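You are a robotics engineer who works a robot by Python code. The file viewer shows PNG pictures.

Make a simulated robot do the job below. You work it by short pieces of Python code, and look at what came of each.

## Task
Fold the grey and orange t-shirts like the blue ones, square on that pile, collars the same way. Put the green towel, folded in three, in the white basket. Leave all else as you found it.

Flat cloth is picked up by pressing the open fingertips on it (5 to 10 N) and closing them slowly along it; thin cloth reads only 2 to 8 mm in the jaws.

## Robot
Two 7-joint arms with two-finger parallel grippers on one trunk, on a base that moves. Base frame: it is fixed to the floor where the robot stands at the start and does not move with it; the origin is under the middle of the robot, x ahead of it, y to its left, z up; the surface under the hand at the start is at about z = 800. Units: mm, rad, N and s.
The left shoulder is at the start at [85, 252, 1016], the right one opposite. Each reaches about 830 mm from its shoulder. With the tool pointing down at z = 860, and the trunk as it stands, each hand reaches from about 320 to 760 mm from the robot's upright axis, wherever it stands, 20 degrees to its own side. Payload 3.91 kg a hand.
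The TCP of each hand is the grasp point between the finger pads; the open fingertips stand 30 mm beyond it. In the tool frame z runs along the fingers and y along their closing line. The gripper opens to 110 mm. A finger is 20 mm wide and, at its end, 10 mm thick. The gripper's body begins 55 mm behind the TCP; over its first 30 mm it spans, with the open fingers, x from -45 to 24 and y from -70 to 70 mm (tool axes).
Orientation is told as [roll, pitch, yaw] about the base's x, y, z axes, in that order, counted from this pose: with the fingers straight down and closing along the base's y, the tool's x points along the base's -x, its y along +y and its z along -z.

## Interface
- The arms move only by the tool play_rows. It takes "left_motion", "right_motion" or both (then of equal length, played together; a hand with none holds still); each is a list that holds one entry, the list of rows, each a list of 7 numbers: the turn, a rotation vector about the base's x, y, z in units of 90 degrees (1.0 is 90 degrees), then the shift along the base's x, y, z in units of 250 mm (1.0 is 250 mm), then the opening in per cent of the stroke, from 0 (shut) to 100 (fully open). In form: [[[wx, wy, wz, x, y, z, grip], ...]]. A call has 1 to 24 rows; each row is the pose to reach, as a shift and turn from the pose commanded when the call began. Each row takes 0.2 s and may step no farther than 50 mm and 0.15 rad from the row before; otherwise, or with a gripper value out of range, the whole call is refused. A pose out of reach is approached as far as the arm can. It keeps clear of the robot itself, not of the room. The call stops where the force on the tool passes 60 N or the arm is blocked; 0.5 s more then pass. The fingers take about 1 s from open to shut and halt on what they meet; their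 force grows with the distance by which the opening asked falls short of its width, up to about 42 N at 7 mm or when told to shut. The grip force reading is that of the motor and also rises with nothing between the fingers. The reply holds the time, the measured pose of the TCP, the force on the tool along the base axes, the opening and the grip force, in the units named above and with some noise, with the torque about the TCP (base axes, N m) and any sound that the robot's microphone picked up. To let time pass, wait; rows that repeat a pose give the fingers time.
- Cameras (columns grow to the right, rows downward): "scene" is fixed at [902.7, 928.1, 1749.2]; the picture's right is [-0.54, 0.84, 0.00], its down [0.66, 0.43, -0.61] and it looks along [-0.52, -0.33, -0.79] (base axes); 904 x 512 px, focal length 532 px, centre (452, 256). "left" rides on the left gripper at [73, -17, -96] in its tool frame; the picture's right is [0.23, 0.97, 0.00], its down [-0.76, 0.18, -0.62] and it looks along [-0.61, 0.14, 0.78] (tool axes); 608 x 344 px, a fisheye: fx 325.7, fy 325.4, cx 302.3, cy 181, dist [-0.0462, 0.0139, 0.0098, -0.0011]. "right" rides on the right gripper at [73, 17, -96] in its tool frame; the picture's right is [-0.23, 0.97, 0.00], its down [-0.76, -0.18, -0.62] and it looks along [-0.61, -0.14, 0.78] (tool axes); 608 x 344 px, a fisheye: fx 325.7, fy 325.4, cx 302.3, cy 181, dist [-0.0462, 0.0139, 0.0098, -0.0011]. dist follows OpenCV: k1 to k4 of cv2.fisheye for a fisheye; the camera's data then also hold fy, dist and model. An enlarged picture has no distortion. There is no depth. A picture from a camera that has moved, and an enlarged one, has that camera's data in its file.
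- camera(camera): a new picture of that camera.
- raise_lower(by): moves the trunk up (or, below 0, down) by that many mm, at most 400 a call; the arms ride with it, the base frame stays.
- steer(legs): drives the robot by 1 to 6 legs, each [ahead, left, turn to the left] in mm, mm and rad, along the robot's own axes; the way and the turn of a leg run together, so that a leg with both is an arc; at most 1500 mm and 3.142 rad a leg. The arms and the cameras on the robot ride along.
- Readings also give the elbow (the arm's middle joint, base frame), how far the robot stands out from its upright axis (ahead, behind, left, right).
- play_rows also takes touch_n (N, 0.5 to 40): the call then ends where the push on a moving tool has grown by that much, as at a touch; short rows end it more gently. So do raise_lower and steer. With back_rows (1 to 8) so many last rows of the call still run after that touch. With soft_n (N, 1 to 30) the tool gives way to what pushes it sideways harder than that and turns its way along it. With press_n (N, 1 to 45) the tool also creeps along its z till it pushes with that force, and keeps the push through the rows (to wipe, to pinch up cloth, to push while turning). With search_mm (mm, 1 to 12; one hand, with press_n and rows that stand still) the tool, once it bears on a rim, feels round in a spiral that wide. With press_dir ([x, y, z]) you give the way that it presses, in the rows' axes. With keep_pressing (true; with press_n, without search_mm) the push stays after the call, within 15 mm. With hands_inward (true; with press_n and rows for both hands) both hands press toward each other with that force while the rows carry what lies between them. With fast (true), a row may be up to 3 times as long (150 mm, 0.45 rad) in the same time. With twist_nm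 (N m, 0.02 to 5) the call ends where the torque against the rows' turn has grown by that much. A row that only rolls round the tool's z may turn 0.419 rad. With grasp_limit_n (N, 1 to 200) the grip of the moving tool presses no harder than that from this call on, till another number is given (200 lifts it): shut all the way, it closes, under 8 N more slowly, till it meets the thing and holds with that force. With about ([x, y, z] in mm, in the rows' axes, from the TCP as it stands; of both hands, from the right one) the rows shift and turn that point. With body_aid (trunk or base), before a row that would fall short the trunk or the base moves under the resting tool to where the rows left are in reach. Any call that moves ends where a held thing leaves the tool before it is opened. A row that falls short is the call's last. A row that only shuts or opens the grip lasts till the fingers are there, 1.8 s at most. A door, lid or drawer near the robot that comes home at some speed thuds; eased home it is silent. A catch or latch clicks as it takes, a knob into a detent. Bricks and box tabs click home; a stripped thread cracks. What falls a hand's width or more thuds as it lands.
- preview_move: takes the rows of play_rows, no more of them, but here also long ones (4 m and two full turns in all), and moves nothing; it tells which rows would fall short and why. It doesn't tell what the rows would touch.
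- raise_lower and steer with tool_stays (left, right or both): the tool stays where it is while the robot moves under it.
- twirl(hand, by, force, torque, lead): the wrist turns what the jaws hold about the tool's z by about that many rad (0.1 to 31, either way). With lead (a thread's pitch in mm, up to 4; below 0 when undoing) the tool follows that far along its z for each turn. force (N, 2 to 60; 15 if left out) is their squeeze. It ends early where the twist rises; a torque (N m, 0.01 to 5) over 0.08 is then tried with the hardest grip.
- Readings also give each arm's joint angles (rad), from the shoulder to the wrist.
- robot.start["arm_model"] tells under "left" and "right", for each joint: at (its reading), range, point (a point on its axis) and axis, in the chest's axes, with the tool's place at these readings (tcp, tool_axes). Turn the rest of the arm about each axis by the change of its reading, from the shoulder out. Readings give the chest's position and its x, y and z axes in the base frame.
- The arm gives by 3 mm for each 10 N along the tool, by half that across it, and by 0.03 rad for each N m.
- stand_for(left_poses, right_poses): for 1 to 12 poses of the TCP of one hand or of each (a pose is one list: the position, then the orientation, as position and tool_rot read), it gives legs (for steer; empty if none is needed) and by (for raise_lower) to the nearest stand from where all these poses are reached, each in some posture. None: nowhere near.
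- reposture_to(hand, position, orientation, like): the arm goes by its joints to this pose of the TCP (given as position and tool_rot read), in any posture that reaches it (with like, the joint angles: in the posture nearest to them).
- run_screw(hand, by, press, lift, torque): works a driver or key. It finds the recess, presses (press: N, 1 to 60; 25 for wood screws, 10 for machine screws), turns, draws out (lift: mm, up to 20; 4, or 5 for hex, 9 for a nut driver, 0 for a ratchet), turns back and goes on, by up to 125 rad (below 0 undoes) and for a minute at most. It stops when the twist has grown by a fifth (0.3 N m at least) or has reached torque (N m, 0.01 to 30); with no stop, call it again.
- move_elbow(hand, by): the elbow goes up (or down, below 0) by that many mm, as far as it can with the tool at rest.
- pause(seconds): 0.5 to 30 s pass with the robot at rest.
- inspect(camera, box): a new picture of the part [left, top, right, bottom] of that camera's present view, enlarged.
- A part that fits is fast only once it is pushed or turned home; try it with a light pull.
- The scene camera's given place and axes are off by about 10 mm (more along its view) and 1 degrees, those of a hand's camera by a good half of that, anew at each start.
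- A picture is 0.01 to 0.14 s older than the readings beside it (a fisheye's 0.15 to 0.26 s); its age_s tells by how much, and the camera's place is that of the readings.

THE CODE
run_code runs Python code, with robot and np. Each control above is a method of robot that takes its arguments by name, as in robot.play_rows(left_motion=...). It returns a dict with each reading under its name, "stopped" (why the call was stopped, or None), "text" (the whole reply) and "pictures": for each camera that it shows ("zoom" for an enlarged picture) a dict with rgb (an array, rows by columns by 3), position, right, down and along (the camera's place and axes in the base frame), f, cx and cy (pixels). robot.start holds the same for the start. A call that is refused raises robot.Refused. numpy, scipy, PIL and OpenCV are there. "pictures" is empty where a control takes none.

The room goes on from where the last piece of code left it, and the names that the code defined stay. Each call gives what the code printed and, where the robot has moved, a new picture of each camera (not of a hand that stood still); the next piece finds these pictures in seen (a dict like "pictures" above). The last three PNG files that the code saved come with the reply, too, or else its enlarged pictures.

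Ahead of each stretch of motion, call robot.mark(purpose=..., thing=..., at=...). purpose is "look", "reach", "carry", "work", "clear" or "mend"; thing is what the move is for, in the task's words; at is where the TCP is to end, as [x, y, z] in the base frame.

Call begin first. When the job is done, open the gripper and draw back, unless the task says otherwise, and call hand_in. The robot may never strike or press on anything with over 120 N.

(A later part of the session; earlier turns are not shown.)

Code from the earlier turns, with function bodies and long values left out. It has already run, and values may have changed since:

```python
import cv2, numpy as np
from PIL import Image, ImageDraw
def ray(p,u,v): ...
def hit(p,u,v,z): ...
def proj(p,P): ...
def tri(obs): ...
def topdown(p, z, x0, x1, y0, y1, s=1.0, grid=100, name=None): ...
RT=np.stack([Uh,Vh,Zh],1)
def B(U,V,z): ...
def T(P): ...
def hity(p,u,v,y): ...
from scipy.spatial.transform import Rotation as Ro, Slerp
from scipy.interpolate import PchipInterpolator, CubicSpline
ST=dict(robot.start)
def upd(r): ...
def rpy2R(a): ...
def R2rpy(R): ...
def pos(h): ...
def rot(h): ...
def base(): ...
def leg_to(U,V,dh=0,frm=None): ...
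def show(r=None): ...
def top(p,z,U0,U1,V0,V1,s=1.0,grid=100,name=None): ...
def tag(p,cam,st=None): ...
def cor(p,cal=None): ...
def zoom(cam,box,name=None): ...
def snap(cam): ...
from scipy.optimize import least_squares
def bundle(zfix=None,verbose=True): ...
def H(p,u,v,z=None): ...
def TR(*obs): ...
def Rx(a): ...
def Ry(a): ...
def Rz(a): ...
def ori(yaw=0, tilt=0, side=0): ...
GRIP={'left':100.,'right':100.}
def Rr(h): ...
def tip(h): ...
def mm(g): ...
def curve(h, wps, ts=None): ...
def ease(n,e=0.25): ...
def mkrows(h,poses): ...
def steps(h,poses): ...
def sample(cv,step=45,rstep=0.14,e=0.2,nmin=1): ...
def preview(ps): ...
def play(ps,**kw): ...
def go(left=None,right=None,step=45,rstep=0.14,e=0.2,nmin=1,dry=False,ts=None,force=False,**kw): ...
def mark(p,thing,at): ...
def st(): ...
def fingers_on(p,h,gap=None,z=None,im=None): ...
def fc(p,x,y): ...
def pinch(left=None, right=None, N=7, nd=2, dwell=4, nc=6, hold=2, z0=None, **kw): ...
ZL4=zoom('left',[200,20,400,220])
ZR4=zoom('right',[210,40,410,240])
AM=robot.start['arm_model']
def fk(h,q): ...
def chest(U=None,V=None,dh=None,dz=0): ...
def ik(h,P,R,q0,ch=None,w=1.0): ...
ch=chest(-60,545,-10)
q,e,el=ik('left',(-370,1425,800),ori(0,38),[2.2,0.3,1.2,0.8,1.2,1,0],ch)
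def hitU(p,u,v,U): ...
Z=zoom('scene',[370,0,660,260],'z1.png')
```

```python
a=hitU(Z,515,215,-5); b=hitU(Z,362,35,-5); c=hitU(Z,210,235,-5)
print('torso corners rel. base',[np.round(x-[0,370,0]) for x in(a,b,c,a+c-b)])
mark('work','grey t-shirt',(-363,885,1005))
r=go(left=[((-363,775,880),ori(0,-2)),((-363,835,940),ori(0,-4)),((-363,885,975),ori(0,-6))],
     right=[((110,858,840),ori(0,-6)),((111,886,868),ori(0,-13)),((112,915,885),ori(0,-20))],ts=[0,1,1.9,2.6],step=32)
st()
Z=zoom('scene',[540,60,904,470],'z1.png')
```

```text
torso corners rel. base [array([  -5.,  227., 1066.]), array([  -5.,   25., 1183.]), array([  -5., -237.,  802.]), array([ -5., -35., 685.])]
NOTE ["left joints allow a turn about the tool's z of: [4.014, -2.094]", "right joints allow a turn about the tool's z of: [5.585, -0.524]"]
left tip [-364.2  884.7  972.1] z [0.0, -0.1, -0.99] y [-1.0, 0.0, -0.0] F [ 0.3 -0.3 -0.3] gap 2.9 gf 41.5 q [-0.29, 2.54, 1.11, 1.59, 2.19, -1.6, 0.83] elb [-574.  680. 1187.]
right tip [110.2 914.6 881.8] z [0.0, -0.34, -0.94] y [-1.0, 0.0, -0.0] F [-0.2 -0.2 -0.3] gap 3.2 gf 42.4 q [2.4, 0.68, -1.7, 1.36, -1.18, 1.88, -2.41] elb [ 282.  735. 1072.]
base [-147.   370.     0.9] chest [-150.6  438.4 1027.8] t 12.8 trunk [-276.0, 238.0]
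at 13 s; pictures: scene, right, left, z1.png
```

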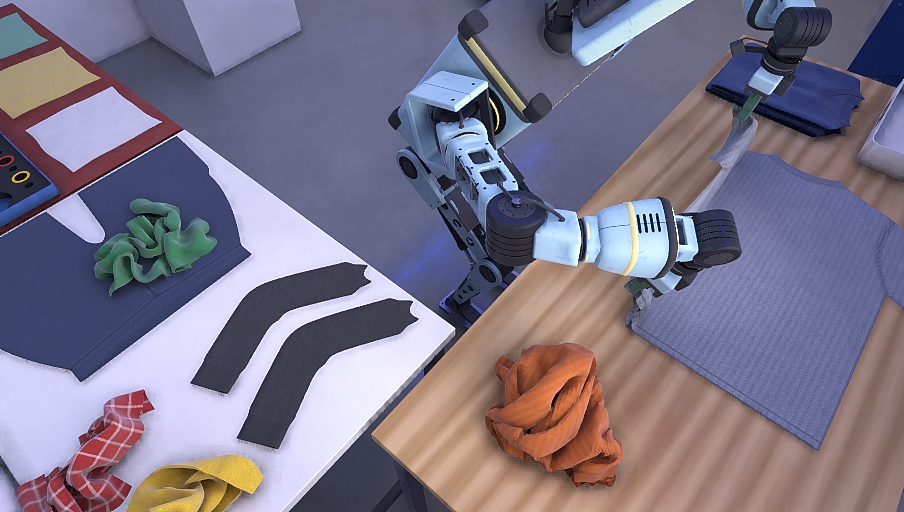

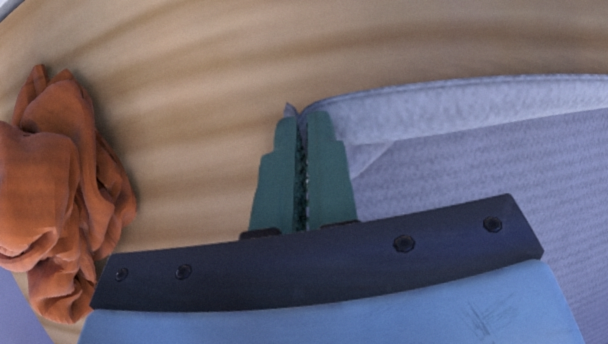

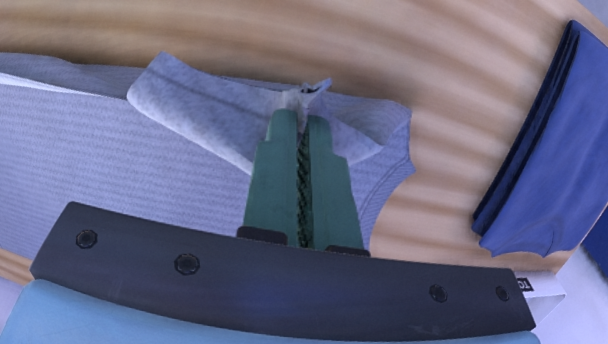

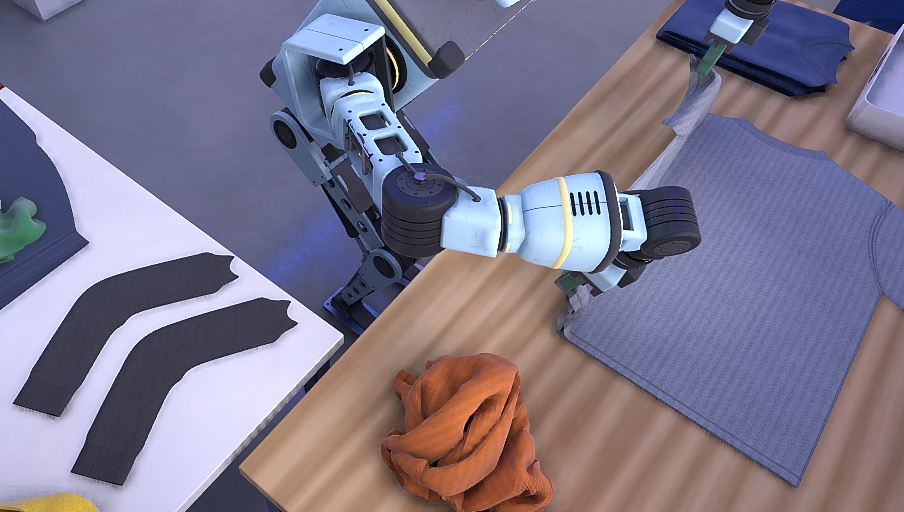

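```python
def drive(U,V,dh=0,**kw):
    r=upd(robot.steer(legs=[leg_to(U,V,dh)],**kw))
    extra=[l for l in r['text'].split('\n') if not l.startswith(('t:','left_','right_','trunk travel','robot x','stands out','chest ','left joints','right joints'))]
    if extra: print('NOTE',extra)
    if r['stopped']: print('STOPPED',r['stopped'])
    return r
r=drive(-60,555,-10,tool_stays='both'); st()
```

```text
left tip [-361.8  885.5  972. ] z [-0.0, -0.1, -0.99] y [-1.0, 0.01, 0.0] F [0.1 0.  0. ] gap 2.9 gf 41.9 q [0.22, 1.68, 1.06, 2.38, 2.26, -1.97, 1.2] elb [-612.  777. 1068.]
right tip [113.3 912.  881.7] z [-0.0, -0.35, -0.94] y [-1.0, 0.01, 0.0] F [ 0.1  0.2 -0.1] gap 3.2 gf 42.2 q [2.42, 0.53, -1.64, 1.94, -1.02, 1.67, -1.9] elb [ 393.  856. 1087.]
base [-63.6 553.3 -10.2] chest [ -50.8  621.2 1027.3] t 18.3 trunk [-276.0, 239.0]
at 18 s; pictures: scene, right
```

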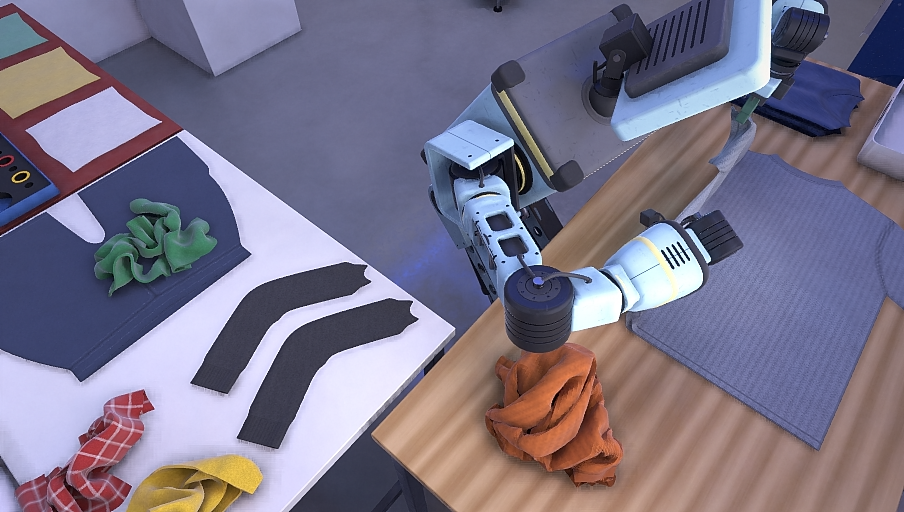

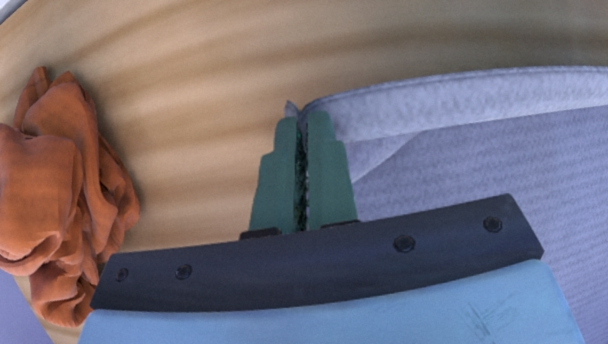

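```python
mark('work','grey t-shirt',(-363,1135,845))
r=go(left=[((-363,950,975),ori(0,-8)),((-363,1050,915),ori(0,-14)),((-363,1125,818),ori(0,-20))],
     right=[((113,945,884),ori(0,-26)),((113,985,857),ori(0,-33)),((113,1012,818),ori(0,-40))],ts=[0,0.7,1.8,3],step=32)
st()
Z=zoom('scene',[540,60,904,470],'z1.png')
L5=snap('left'); R5=snap('right')
Image.fromarray(np.vstack([top(cor(L5),802,-700,250,800,1250,1.2,50),top(cor(R5),802,-700,250,800,1250,1.2,50)])).save('t1.png')
```

```text
NOTE ["left joints allow a turn about the tool's z of: [3.665, -2.618]", "right joints allow a turn about the tool's z of: [5.585, -0.698]"]
left tip [-362.5 1124.5  818. ] z [0.0, -0.34, -0.94] y [-1.0, 0.0, -0.0] F [ 0.2 -0.6  0.6] gap 3.2 gf 41.7 q [-0.5, 2.25, 0.86, 1.44, 2.1, -1.58, 0.54] elb [-500.  933. 1100.]
right tip [ 112.6 1011.5  820. ] z [-0.0, -0.64, -0.77] y [-1.0, 0.0, 0.0] F [-0.3 -1.1  4.2] gap 3.2 gf 42.5 q [2.29, 0.2, -1.86, 1.16, -0.89, 1.88, -2.37] elb [ 296.  910. 1044.]
base [-63.6 553.3 -10.2] chest [ -51.   620.7 1027.7] t 21.7 trunk [-276.0, 239.0]
at 22 s; pictures: scene, right, left, z1.png, t1.png
```

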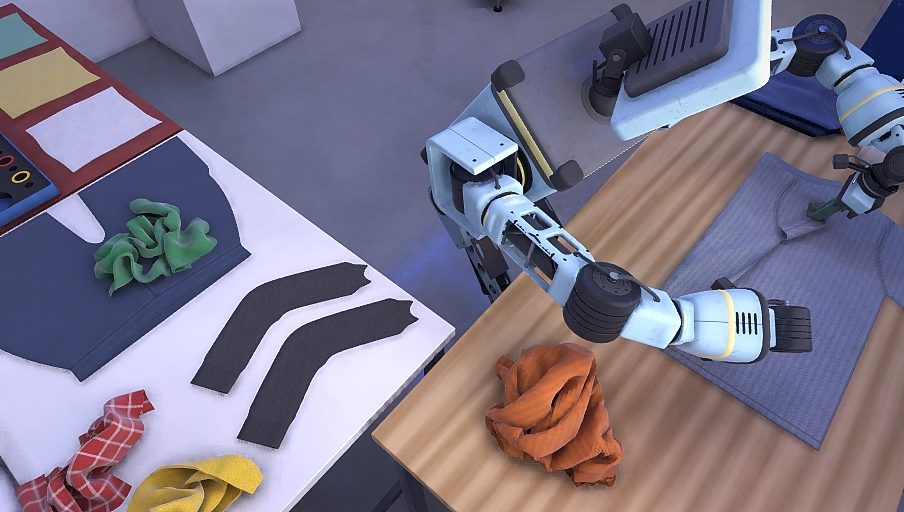

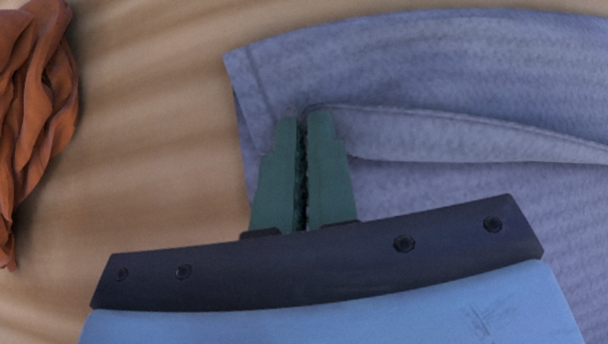

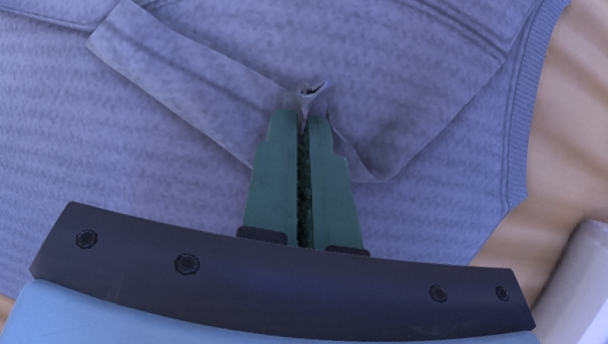

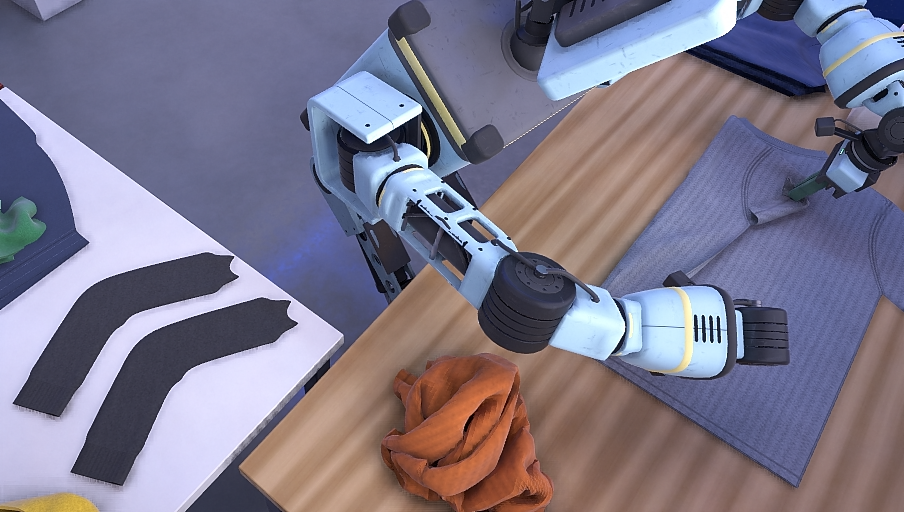

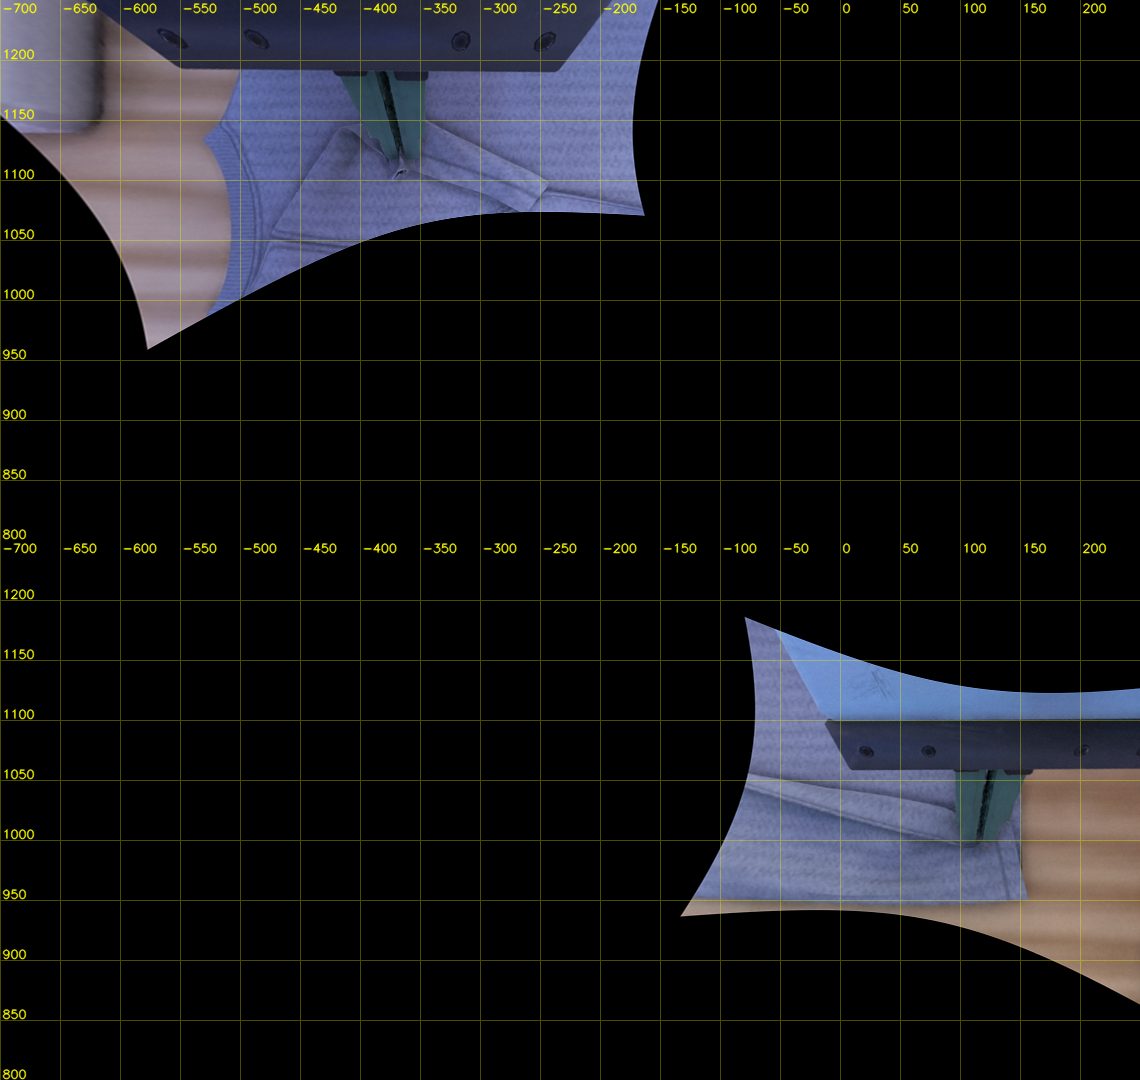

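```python
Z2=zoom('scene',[620,120,904,460])
top(cor(Z2),802,-650,250,850,1400,1.3,50,name='t1.png')
ZL5=zoom('left',[200,20,400,220]); ZR5=zoom('right',[210,40,410,240])
Image.fromarray(np.hstack([ZL5['rgb'],ZR5['rgb']])).save('z1.png')
```

```text
at 22 s; pictures: t1.png, z1.png
```

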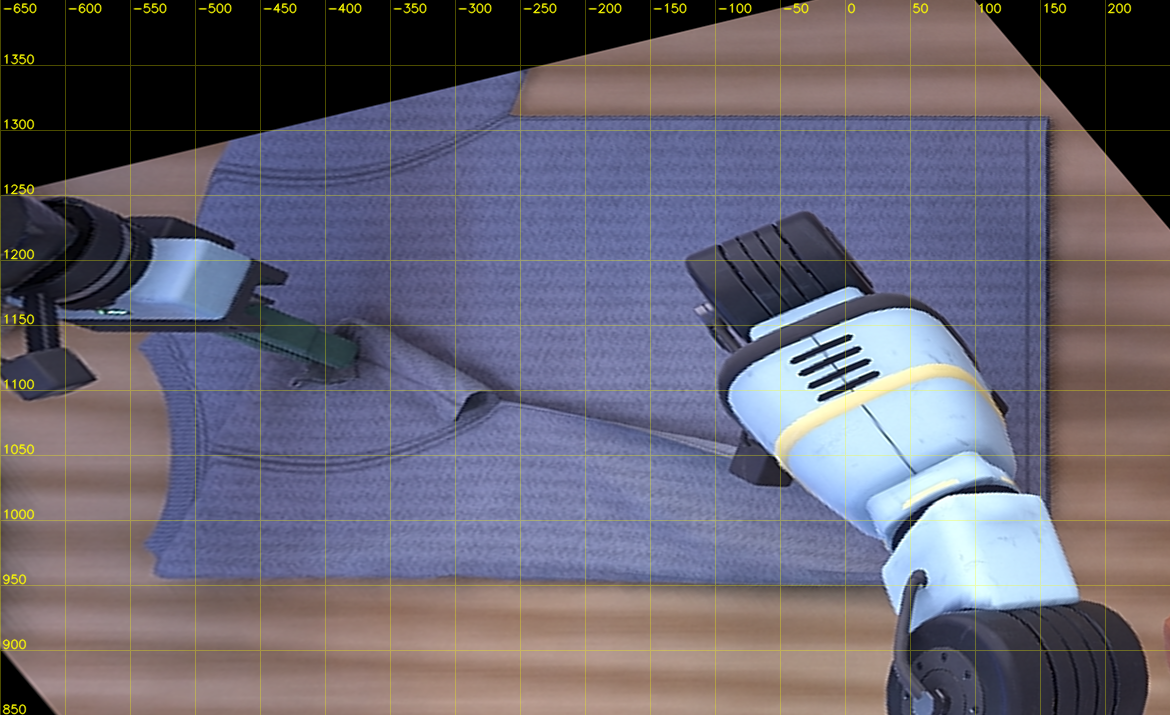

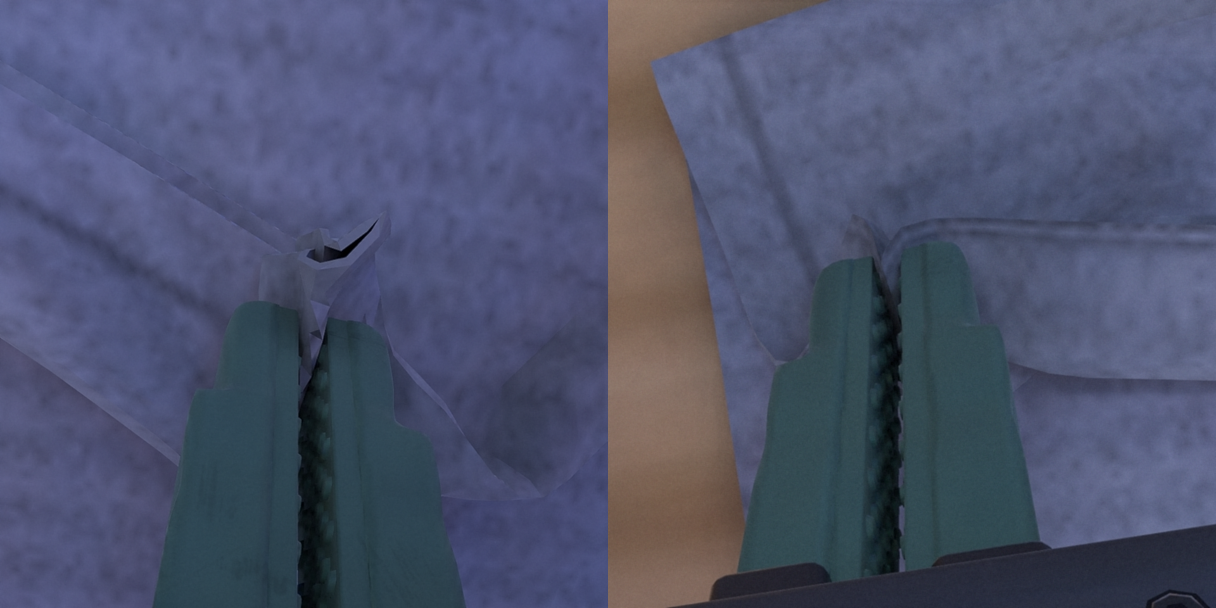

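```python
mark('mend','grey t-shirt',(-363,1050,900))
r=go(left=[((-363,1040,915),ori(0,-17)),((-363,960,965),ori(0,-10)),((-363,915,975),ori(0,-6)),((-363,985,935),ori(0,-14)),((-363,1042,875),ori(0,-24))],
     right=[((113,985,858),ori(0,-38)),((113,945,880),ori(0,-32)),((113,915,876),ori(0,-28)),((113,942,864),ori(0,-36)),((113,960,848),ori(0,-44))],ts=[0,1.2,2.1,2.8,3.7,4.6],step=36)
st()
Z2=zoom('scene',[620,120,904,460])
top(cor(Z2),802,-650,250,850,1400,1.3,50,name='t1.png')
```

```text
NOTE ["left joints allow a turn about the tool's z of: [3.84, -2.618]", "right joints allow a turn about the tool's z of: [5.585, -0.873]"]
left tip [-363.7 1043.   875.1] z [-0.0, -0.41, -0.91] y [-1.0, -0.01, 0.0] F [-0.1 -0.3  0.2] gap 3.2 gf 42.2 q [-0.28, 2.09, 0.84, 1.73, 2.15, -1.73, 0.72] elb [-541.  885. 1117.]
right tip [113.8 960.3 845.9] z [0.0, -0.7, -0.72] y [-1.0, -0.0, -0.0] F [ 0.2  0.  -0.5] gap 3.2 gf 41.5 q [2.33, 0.3, -1.84, 1.4, -0.79, 1.88, -2.22] elb [ 328.  898. 1057.]
base [-63.6 553.3 -10.2] chest [ -50.8  621.2 1027.2] t 25.8 trunk [-276.0, 239.0]
at 26 s; pictures: scene, right, left, t1.png
```

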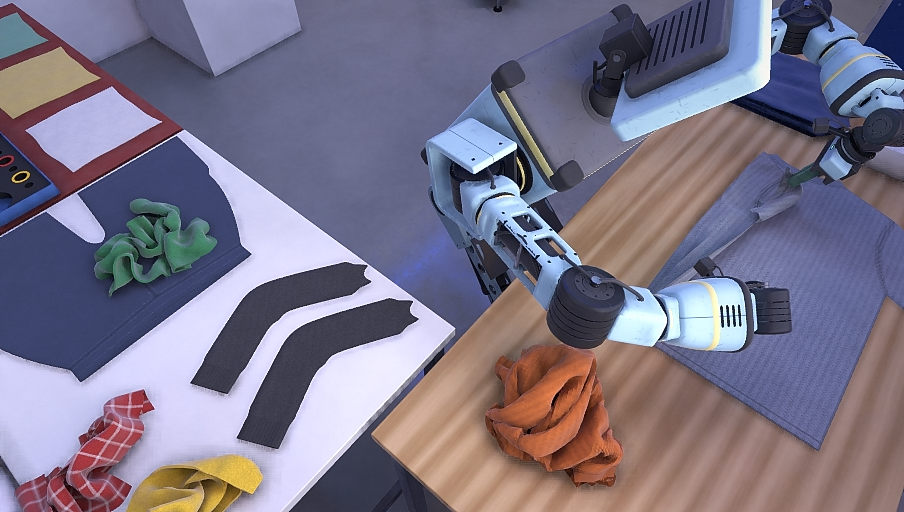

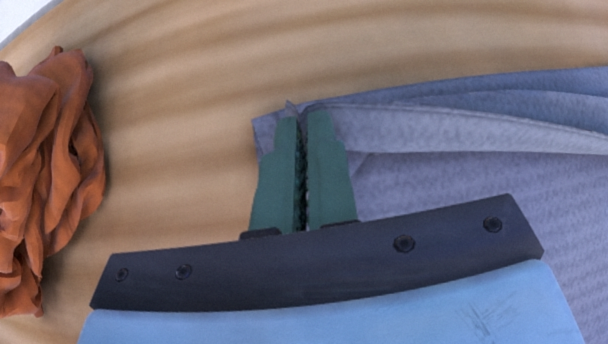

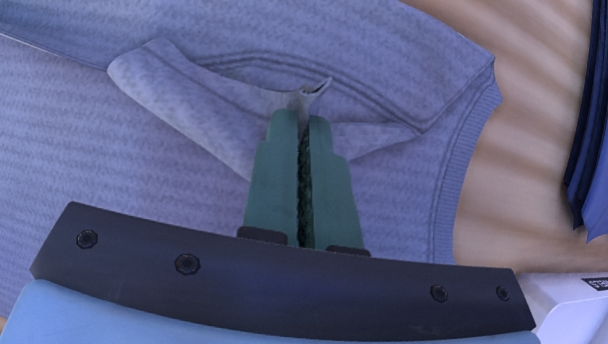

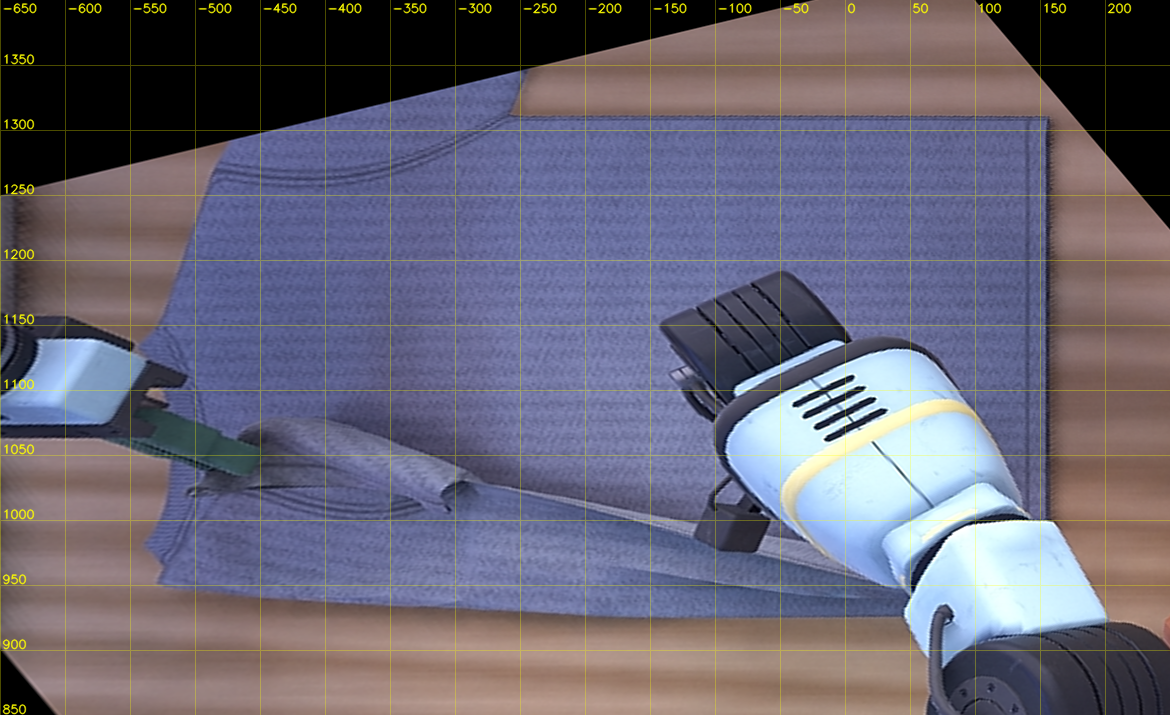

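```python
mark('clear','grey t-shirt',(-363,1120,980))
ps={}
for h,dv in(('left',14),('right',10)):
    P=tip(h); R=Rr(h); ps[h]=[(P+np.array([0,dv*s,0]),R,40*min(1,s*1.5)) for s in(0.33,0.66,1.0)]
def cont(h,pre,wps,ts=None):
    # curve that starts at the last pose of pre
    P=[pre[-1][0]]+[np.array(w[0],float) for w in wps]; R=[pre[-1][1]]; G=[pre[-1][2]]
    for w in wps:
        R.append(R[-1] if len(w)<2 or w[1] is None else w[1]); G.append(G[-1] if len(w)<3 or w[2] is None else w[2])
    P=np.array(P)
    if ts is None:
        ts=np.r_[0,np.cumsum([max(np.linalg.norm(P[i+1]-P[i]),330*Ro.from_matrix(R[i+1]@R[i].T).magnitude(),5) for i in range(len(P)-1)])]
    ts=np.array(ts,float)/ts[-1]; fp=PchipInterpolator(ts,P,axis=0); sl=Slerp(ts,Ro.from_matrix(np.array(R)))
    return lambda s:(fp(s),sl(np.clip(s,0,1)).as_matrix(),float(np.interp(s,ts,G)))
def extend(ps,wp,step=45,rstep=0.14,e=0.2,ts=None):
    cv={h:cont(h,ps[h],wp[h],ts) for h in ps}
    for n in range(1,200):
        q={h:ps[h]+[cv[h](s) for s in ease(n,e if n>3 else 0)] for h in ps}
        if all(steps(h,q[h])[0]<=max(step,steps(h,ps[h])[0]) and steps(h,q[h])[1]<=max(rstep,steps(h,ps[h])[1]) for h in ps): return q
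q=extend(ps,dict(left=[((-363,1090,925),ori(0,-15)),((-365,1150,990),ori(0,10))],right=[((114,1010,895),ori(0,-30)),((120,1180,920),ori(0,15))]))
print(len(q['left']),preview(q))
r=play(q); st()
Z2=zoom('scene',[620,120,904,460])
top(cor(Z2),802,-650,250,850,1400,1.3,50,name='t1.png')
```

```text
13 every row is in reach
NOTE ["left joints allow a turn about the tool's z of: [3.665, -2.618]", "right joints allow a turn about the tool's z of: [5.585, -0.524]"]
left tip [-364.4 1149.5  990.8] z [0.0, 0.18, -0.98] y [-1.0, 0.0, -0.0] F [-0.2 -0.1  0.2] gap 43.2 gf 0.1 q [-0.09, 2.1, 0.97, 1.67, 1.88, -1.58, 0.7] elb [-541.  864. 1151.]
right tip [ 119.9 1180.1  919.9] z [-0.0, 0.26, -0.97] y [-1.0, -0.0, 0.0] F [-0.2 -0.   0. ] gap 43.2 gf 0.1 q [2.54, 0.28, -1.8, 1.28, -1.39, 1.37, -2.34] elb [ 317.  885. 1126.]
base [-63.5 553.3 -10.2] chest [ -50.9  620.7 1028.1] t 29.1 trunk [-276.0, 239.0]
at 29 s; pictures: scene, right, left, t1.png
```

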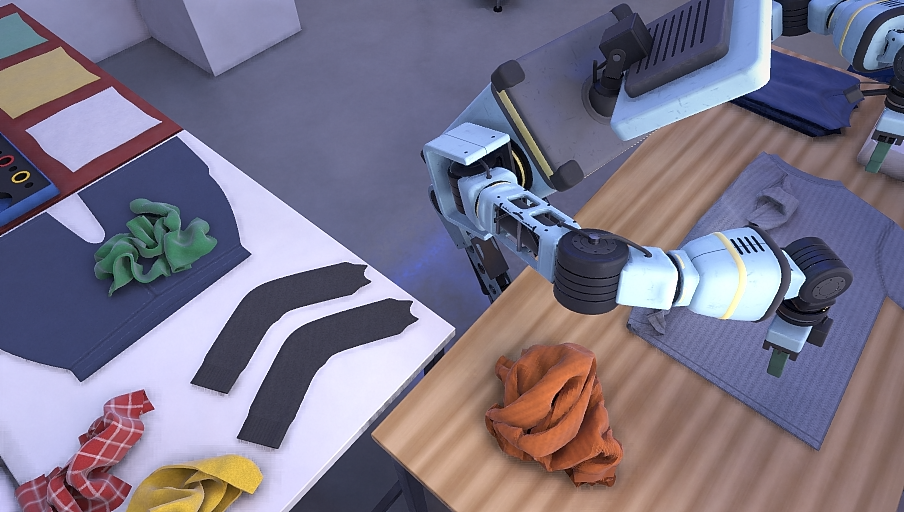

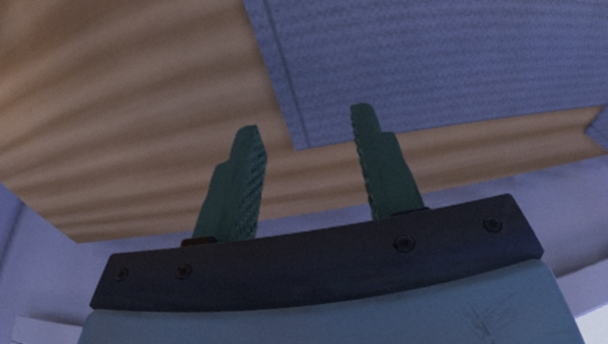

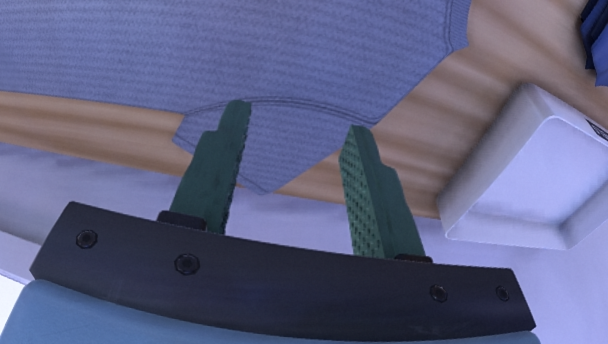

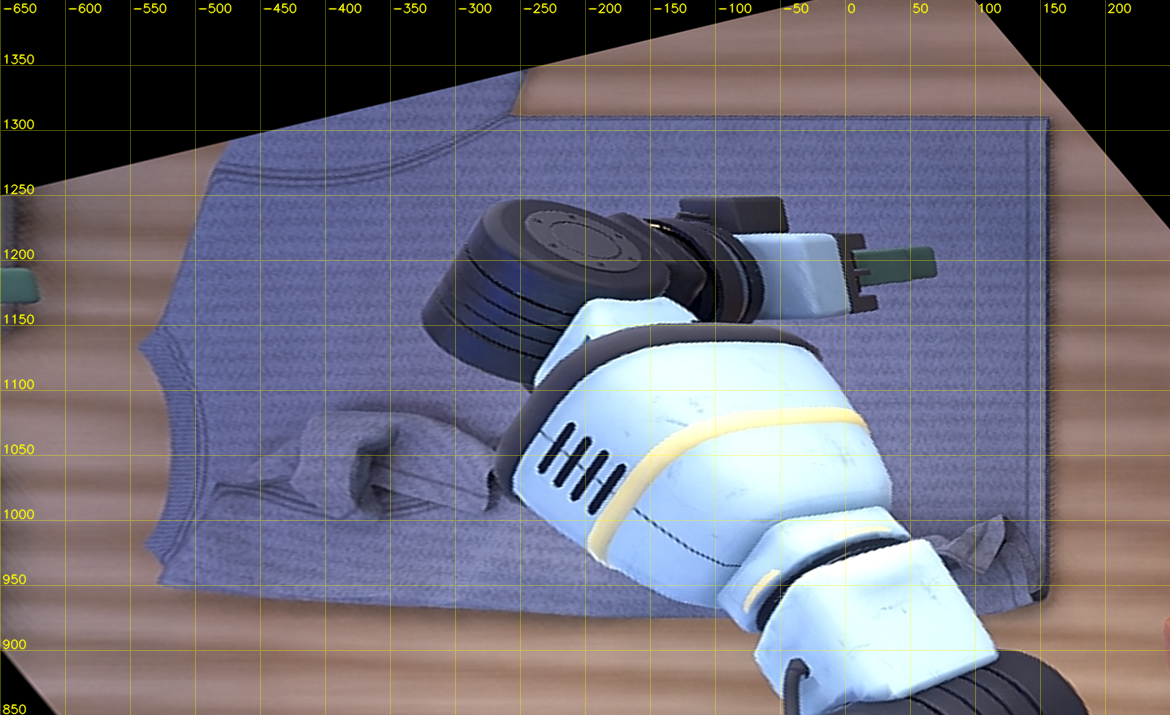

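```python
Za=zoom('scene',[730,160,830,240],'z1.png')
Zc=zoom('scene',[610,285,710,355],'z2.png')
L6=snap('left'); R6=snap('right')
top(cor(L6),800,-1050,100,1000,1550,1.0,50,name='t1.png')
print(H(R6,295,150,800),H(L6,265,195,800),H(L6,173,141,800),H(L6,184,116,800))
```

```text
[ 156.2 1319.9  800. ] [-372.  1440.9  800. ] [-233.9 1361.8  800. ] [-250.7 1315.4  800. ]
at 29 s; pictures: z1.png, z2.png, t1.png
```

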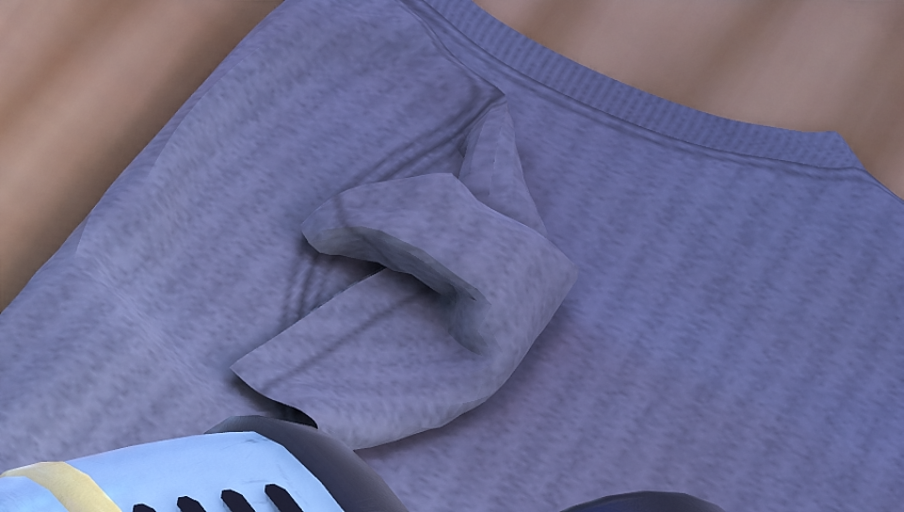

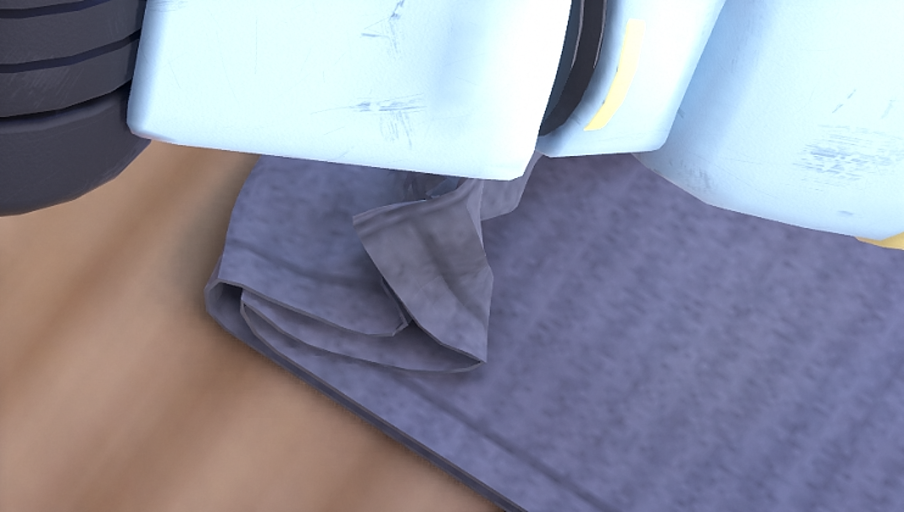

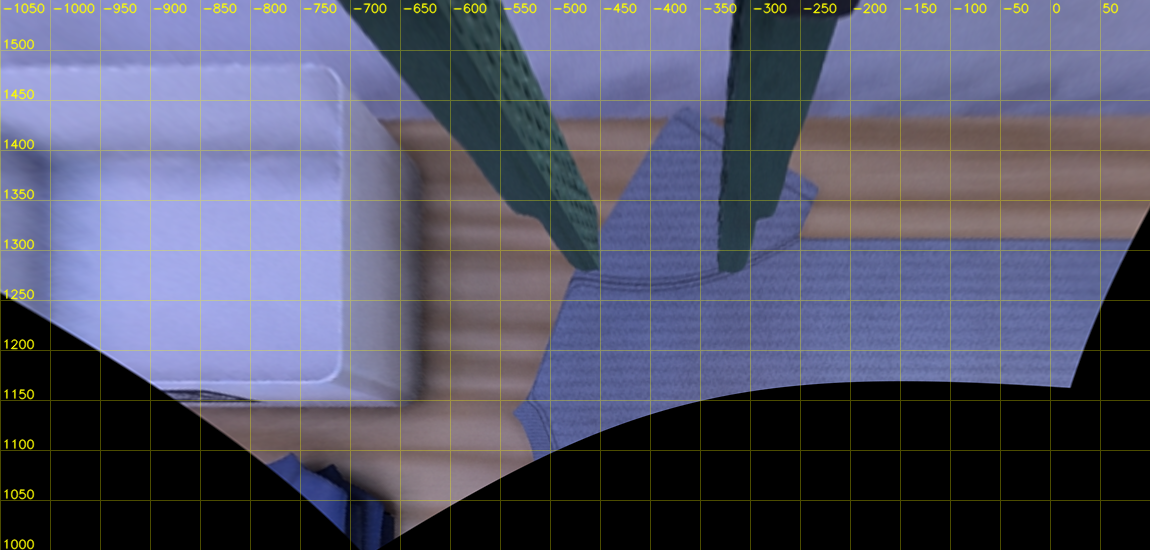

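```python
mark('mend','grey t-shirt',(-345,975,930))
r=go(left=[((-345,975,900),ori(0,0),mm(60))],right=[((95,945,900),ori(0,0),mm(60))])
st()
L7=snap('left'); R7=snap('right')
Image.fromarray(np.vstack([top(cor(L7),808,-600,250,880,1200,1.4,50),top(cor(R7),808,-600,250,880,1200,1.4,50)])).save('t1.png')
ZL7=zoom('left',[150,20,450,260]); ZR7=zoom('right',[200,20,500,260])
Image.fromarray(np.hstack([ZL7['rgb'],ZR7['rgb']])).save('z1.png')
```

```text
NOTE ["left joints allow a turn about the tool's z of: [4.014, -1.92]", "right joints allow a turn about the tool's z of: [4.887, -1.222]"]
left tip [-345.5  974.9  899.1] z [-0.0, 0.0, -1.0] y [-1.0, 0.0, 0.0] F [ 0.1 -0.3  0.3] gap 59.0 gf 0.0 q [0.02, 1.78, 0.88, 2.31, 1.89, -1.66, 1.07] elb [-600.  804. 1082.]
right tip [ 95.2 944.4 900.7] z [0.0, 0.0, -1.0] y [-1.0, 0.0, -0.0] F [-0.2 -0.3  0.1] gap 59.4 gf 0.1 q [2.67, 0.5, -1.77, 2.06, -1.17, 1.42, -1.84] elb [ 381.  836. 1156.]
base [-63.6 553.4 -10.2] chest [ -51.   620.8 1027.8] t 31.0 trunk [-276.0, 239.0]
at 31 s; pictures: scene, right, left, t1.png, z1.png
```

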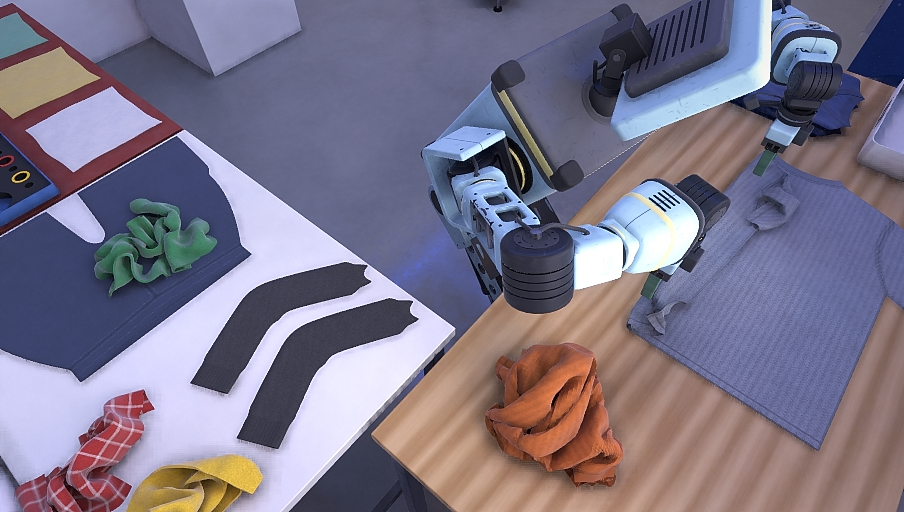

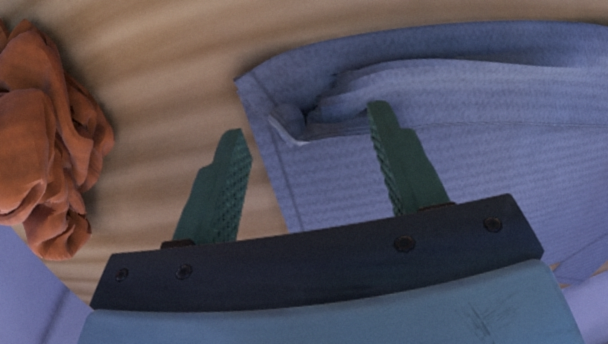

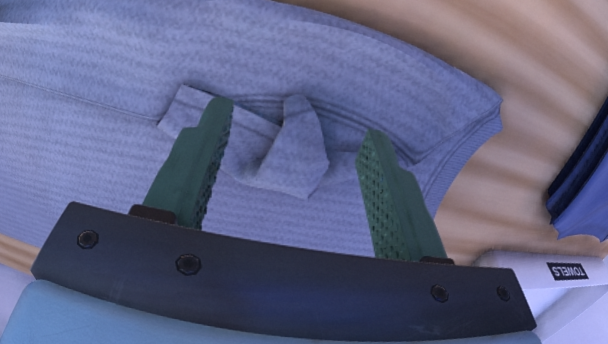

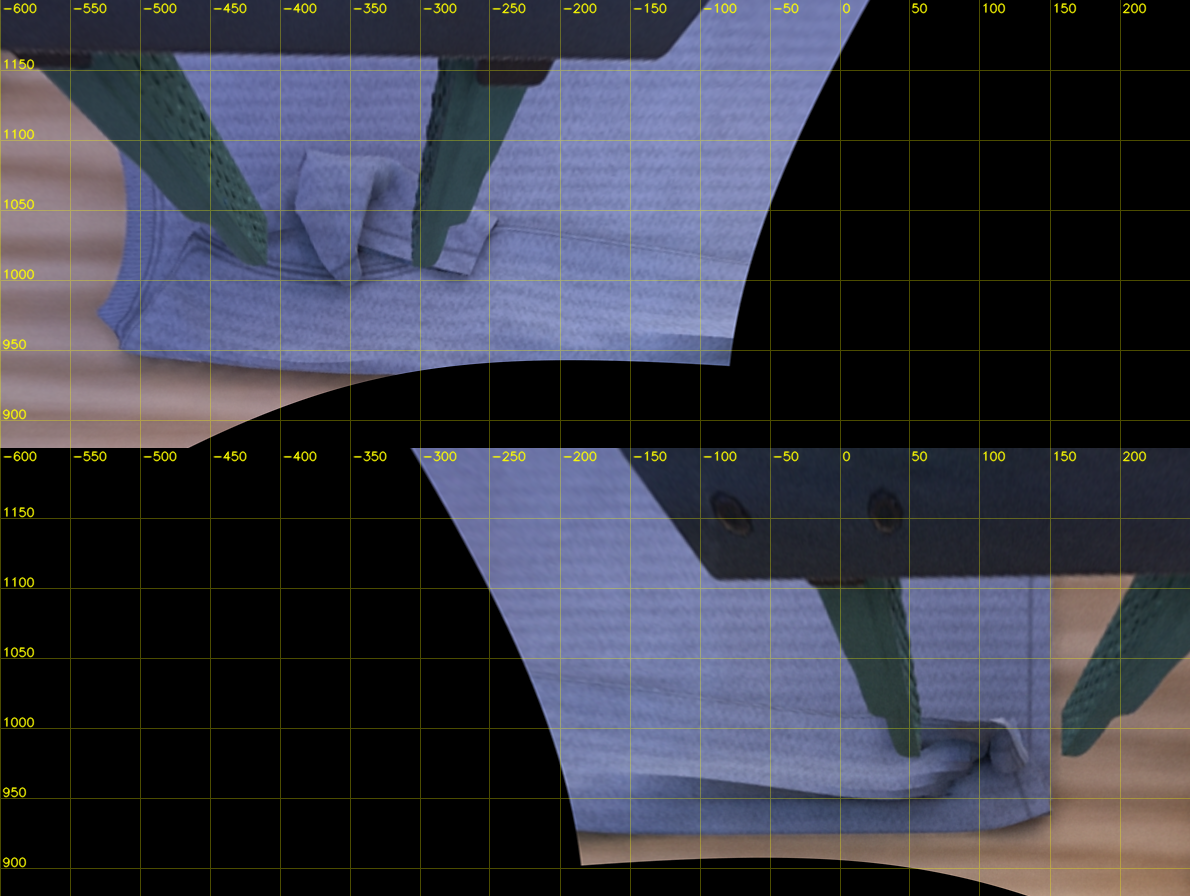

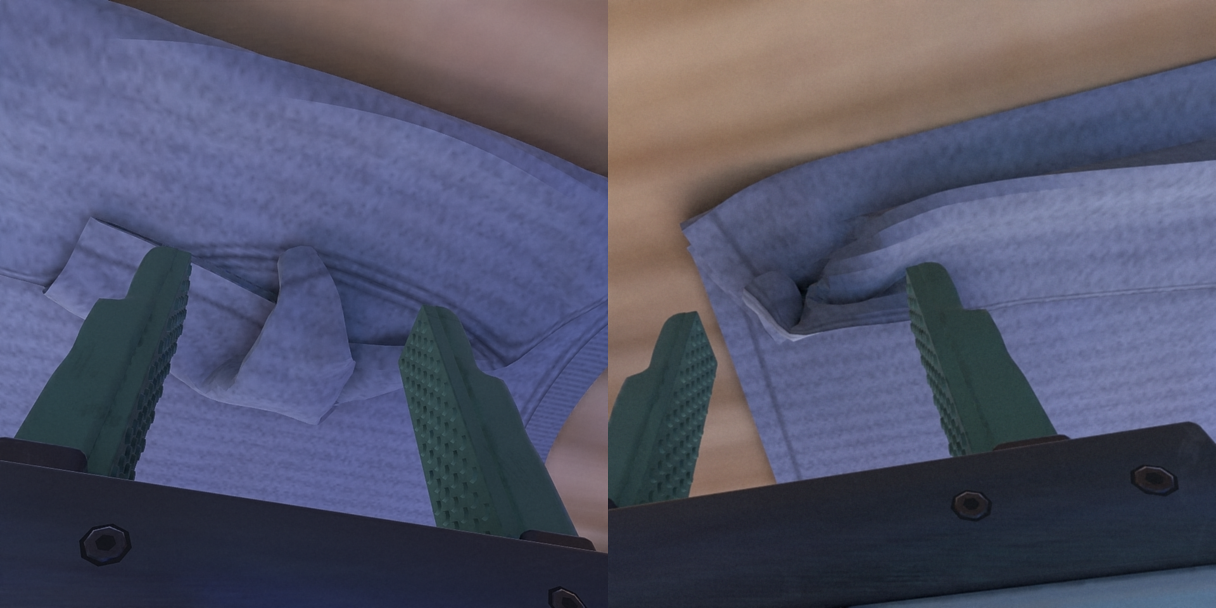

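```python
Zc2=zoom('scene',[620,280,710,350],'z2.png')
ZR8=zoom('right',[250,70,370,170]); ZL8=zoom('left',[220,80,350,210])
Image.fromarray(np.hstack([ZL8['rgb'],ZR8['rgb']])).save('z1.png')
print('cuff tip',TR((Za,303,228),(ZL7,300,247)))
print('cuff a',TR((Za,452,174),(ZL7,355,360)))
print('cuff b',TR((Za,576,270),(ZL7,320,424)))
print('cuff low corner',TR((Za,231,368),(ZL7,90,217)))
print('shoulder',TR((Za,505,95),(ZL7,507,368)))
print('hem corner',TR((Zc,353,217),(ZR7,137,290)))
print('hem fold',TR((Zc,480,182),(ZR7,189,340)))
```

```text
cuff tip (array([-350.2,  997.1,  811.5]), array([1.6, 1.6]))
cuff a (array([-381.4, 1029.4,  836.4]), array([0.7, 0.7]))
cuff b (array([-379.8, 1081. ,  822.3]), array([1.1, 1.1]))
cuff low corner (array([-266.4, 1003.9,  811.6]), array([1.7, 1.7]))
shoulder (array([-457.7, 1029.5,  819.1]), array([0.9, 0.9]))
hem corner (array([125.9, 960.4, 835.3]), array([2., 2.]))
hem fold (array([107.2, 980.5, 851.2]), array([0.5, 0.5]))
at 31 s; pictures: z2.png, z1.png
```

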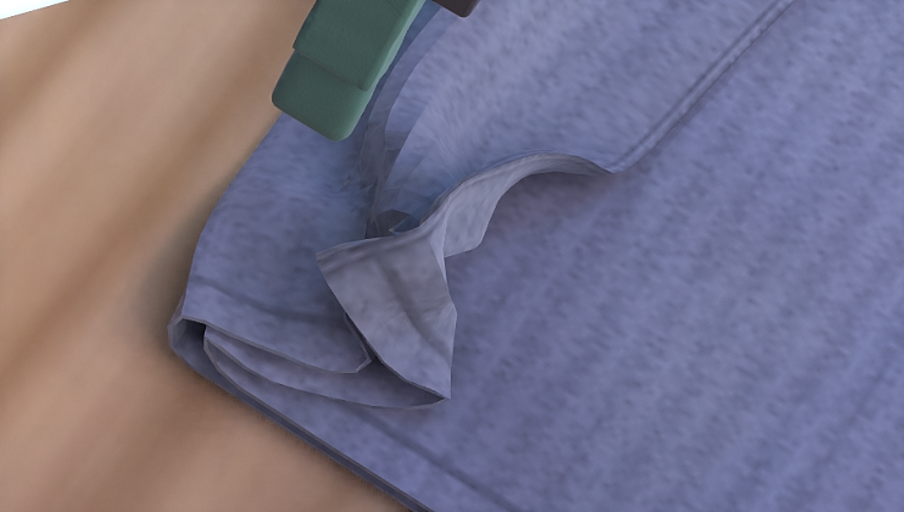

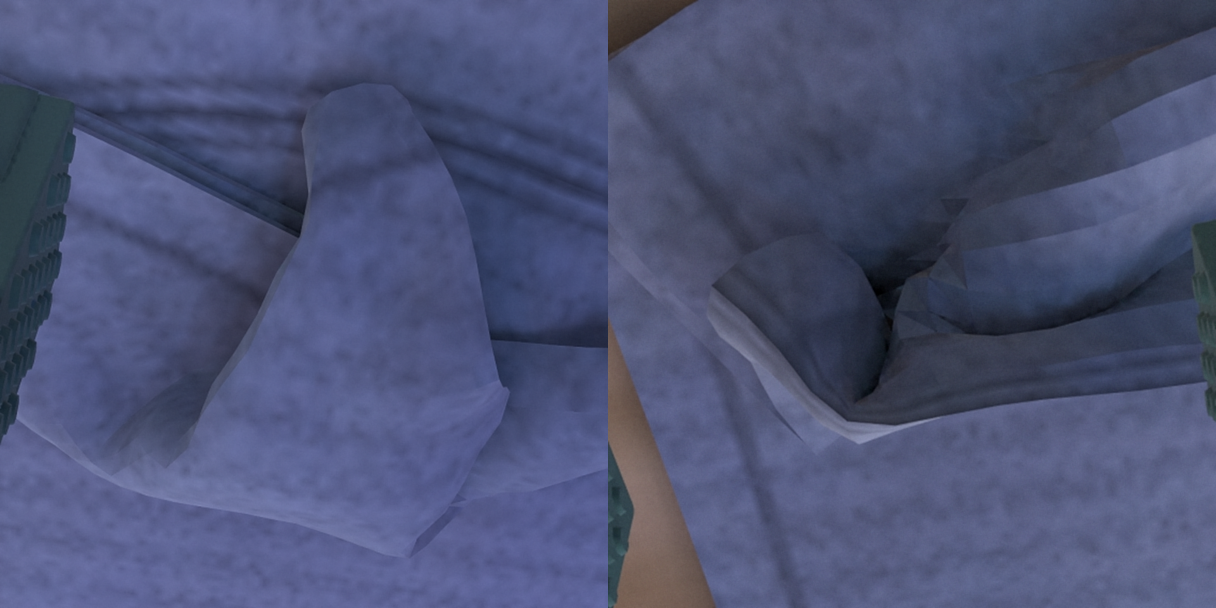

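```python
mark('mend','grey t-shirt',(-338,1195,850))
r=go(left=[((-333,968,840),None,mm(50)),((-333,985,812),None,mm(50)),((-334,1040,811),),((-336,1110,810),),((-338,1175,809),),((-340,1215,850),ori(0,5))],
     right=[((88,932,845),None,mm(50)),((89,942,817),None,mm(50)),((94,970,815),),((102,1005,814),),((112,1045,813),),((118,1085,855),ori(0,5))],
     ts=[0,0.8,1.5,2.6,3.9,5.1,6],step=26,e=0.1)
st()
Z2=zoom('scene',[620,120,904,460])
top(cor(Z2),806,-650,250,850,1400,1.3,50,name='t1.png')
```

```text
NOTE ["left joints allow a turn about the tool's z of: [3.665, -2.443]", "right joints allow a turn about the tool's z of: [5.411, -0.873]"]
left tip [-339.9 1215.4  850.6] z [-0.0, 0.09, -1.0] y [-1.0, -0.0, 0.0] F [-0.2 -0.4  0. ] gap 50.4 gf 0.1 q [-0.41, 2.29, 0.87, 1.45, 1.91, -1.29, 0.62] elb [-490.  932. 1122.]
right tip [ 117.5 1086.2  855. ] z [-0.0, 0.08, -1.0] y [-1.0, -0.0, 0.0] F [-0.4 -0.2  0.1] gap 50.4 gf 0.0 q [2.52, 0.39, -1.86, 1.61, -1.32, 1.36, -2.16] elb [ 353.  873. 1114.]
base [-63.6 553.3 -10.2] chest [ -50.7  621.2 1025.9] t 35.1 trunk [-276.0, 239.0]
at 35 s; pictures: scene, right, left, t1.png
```

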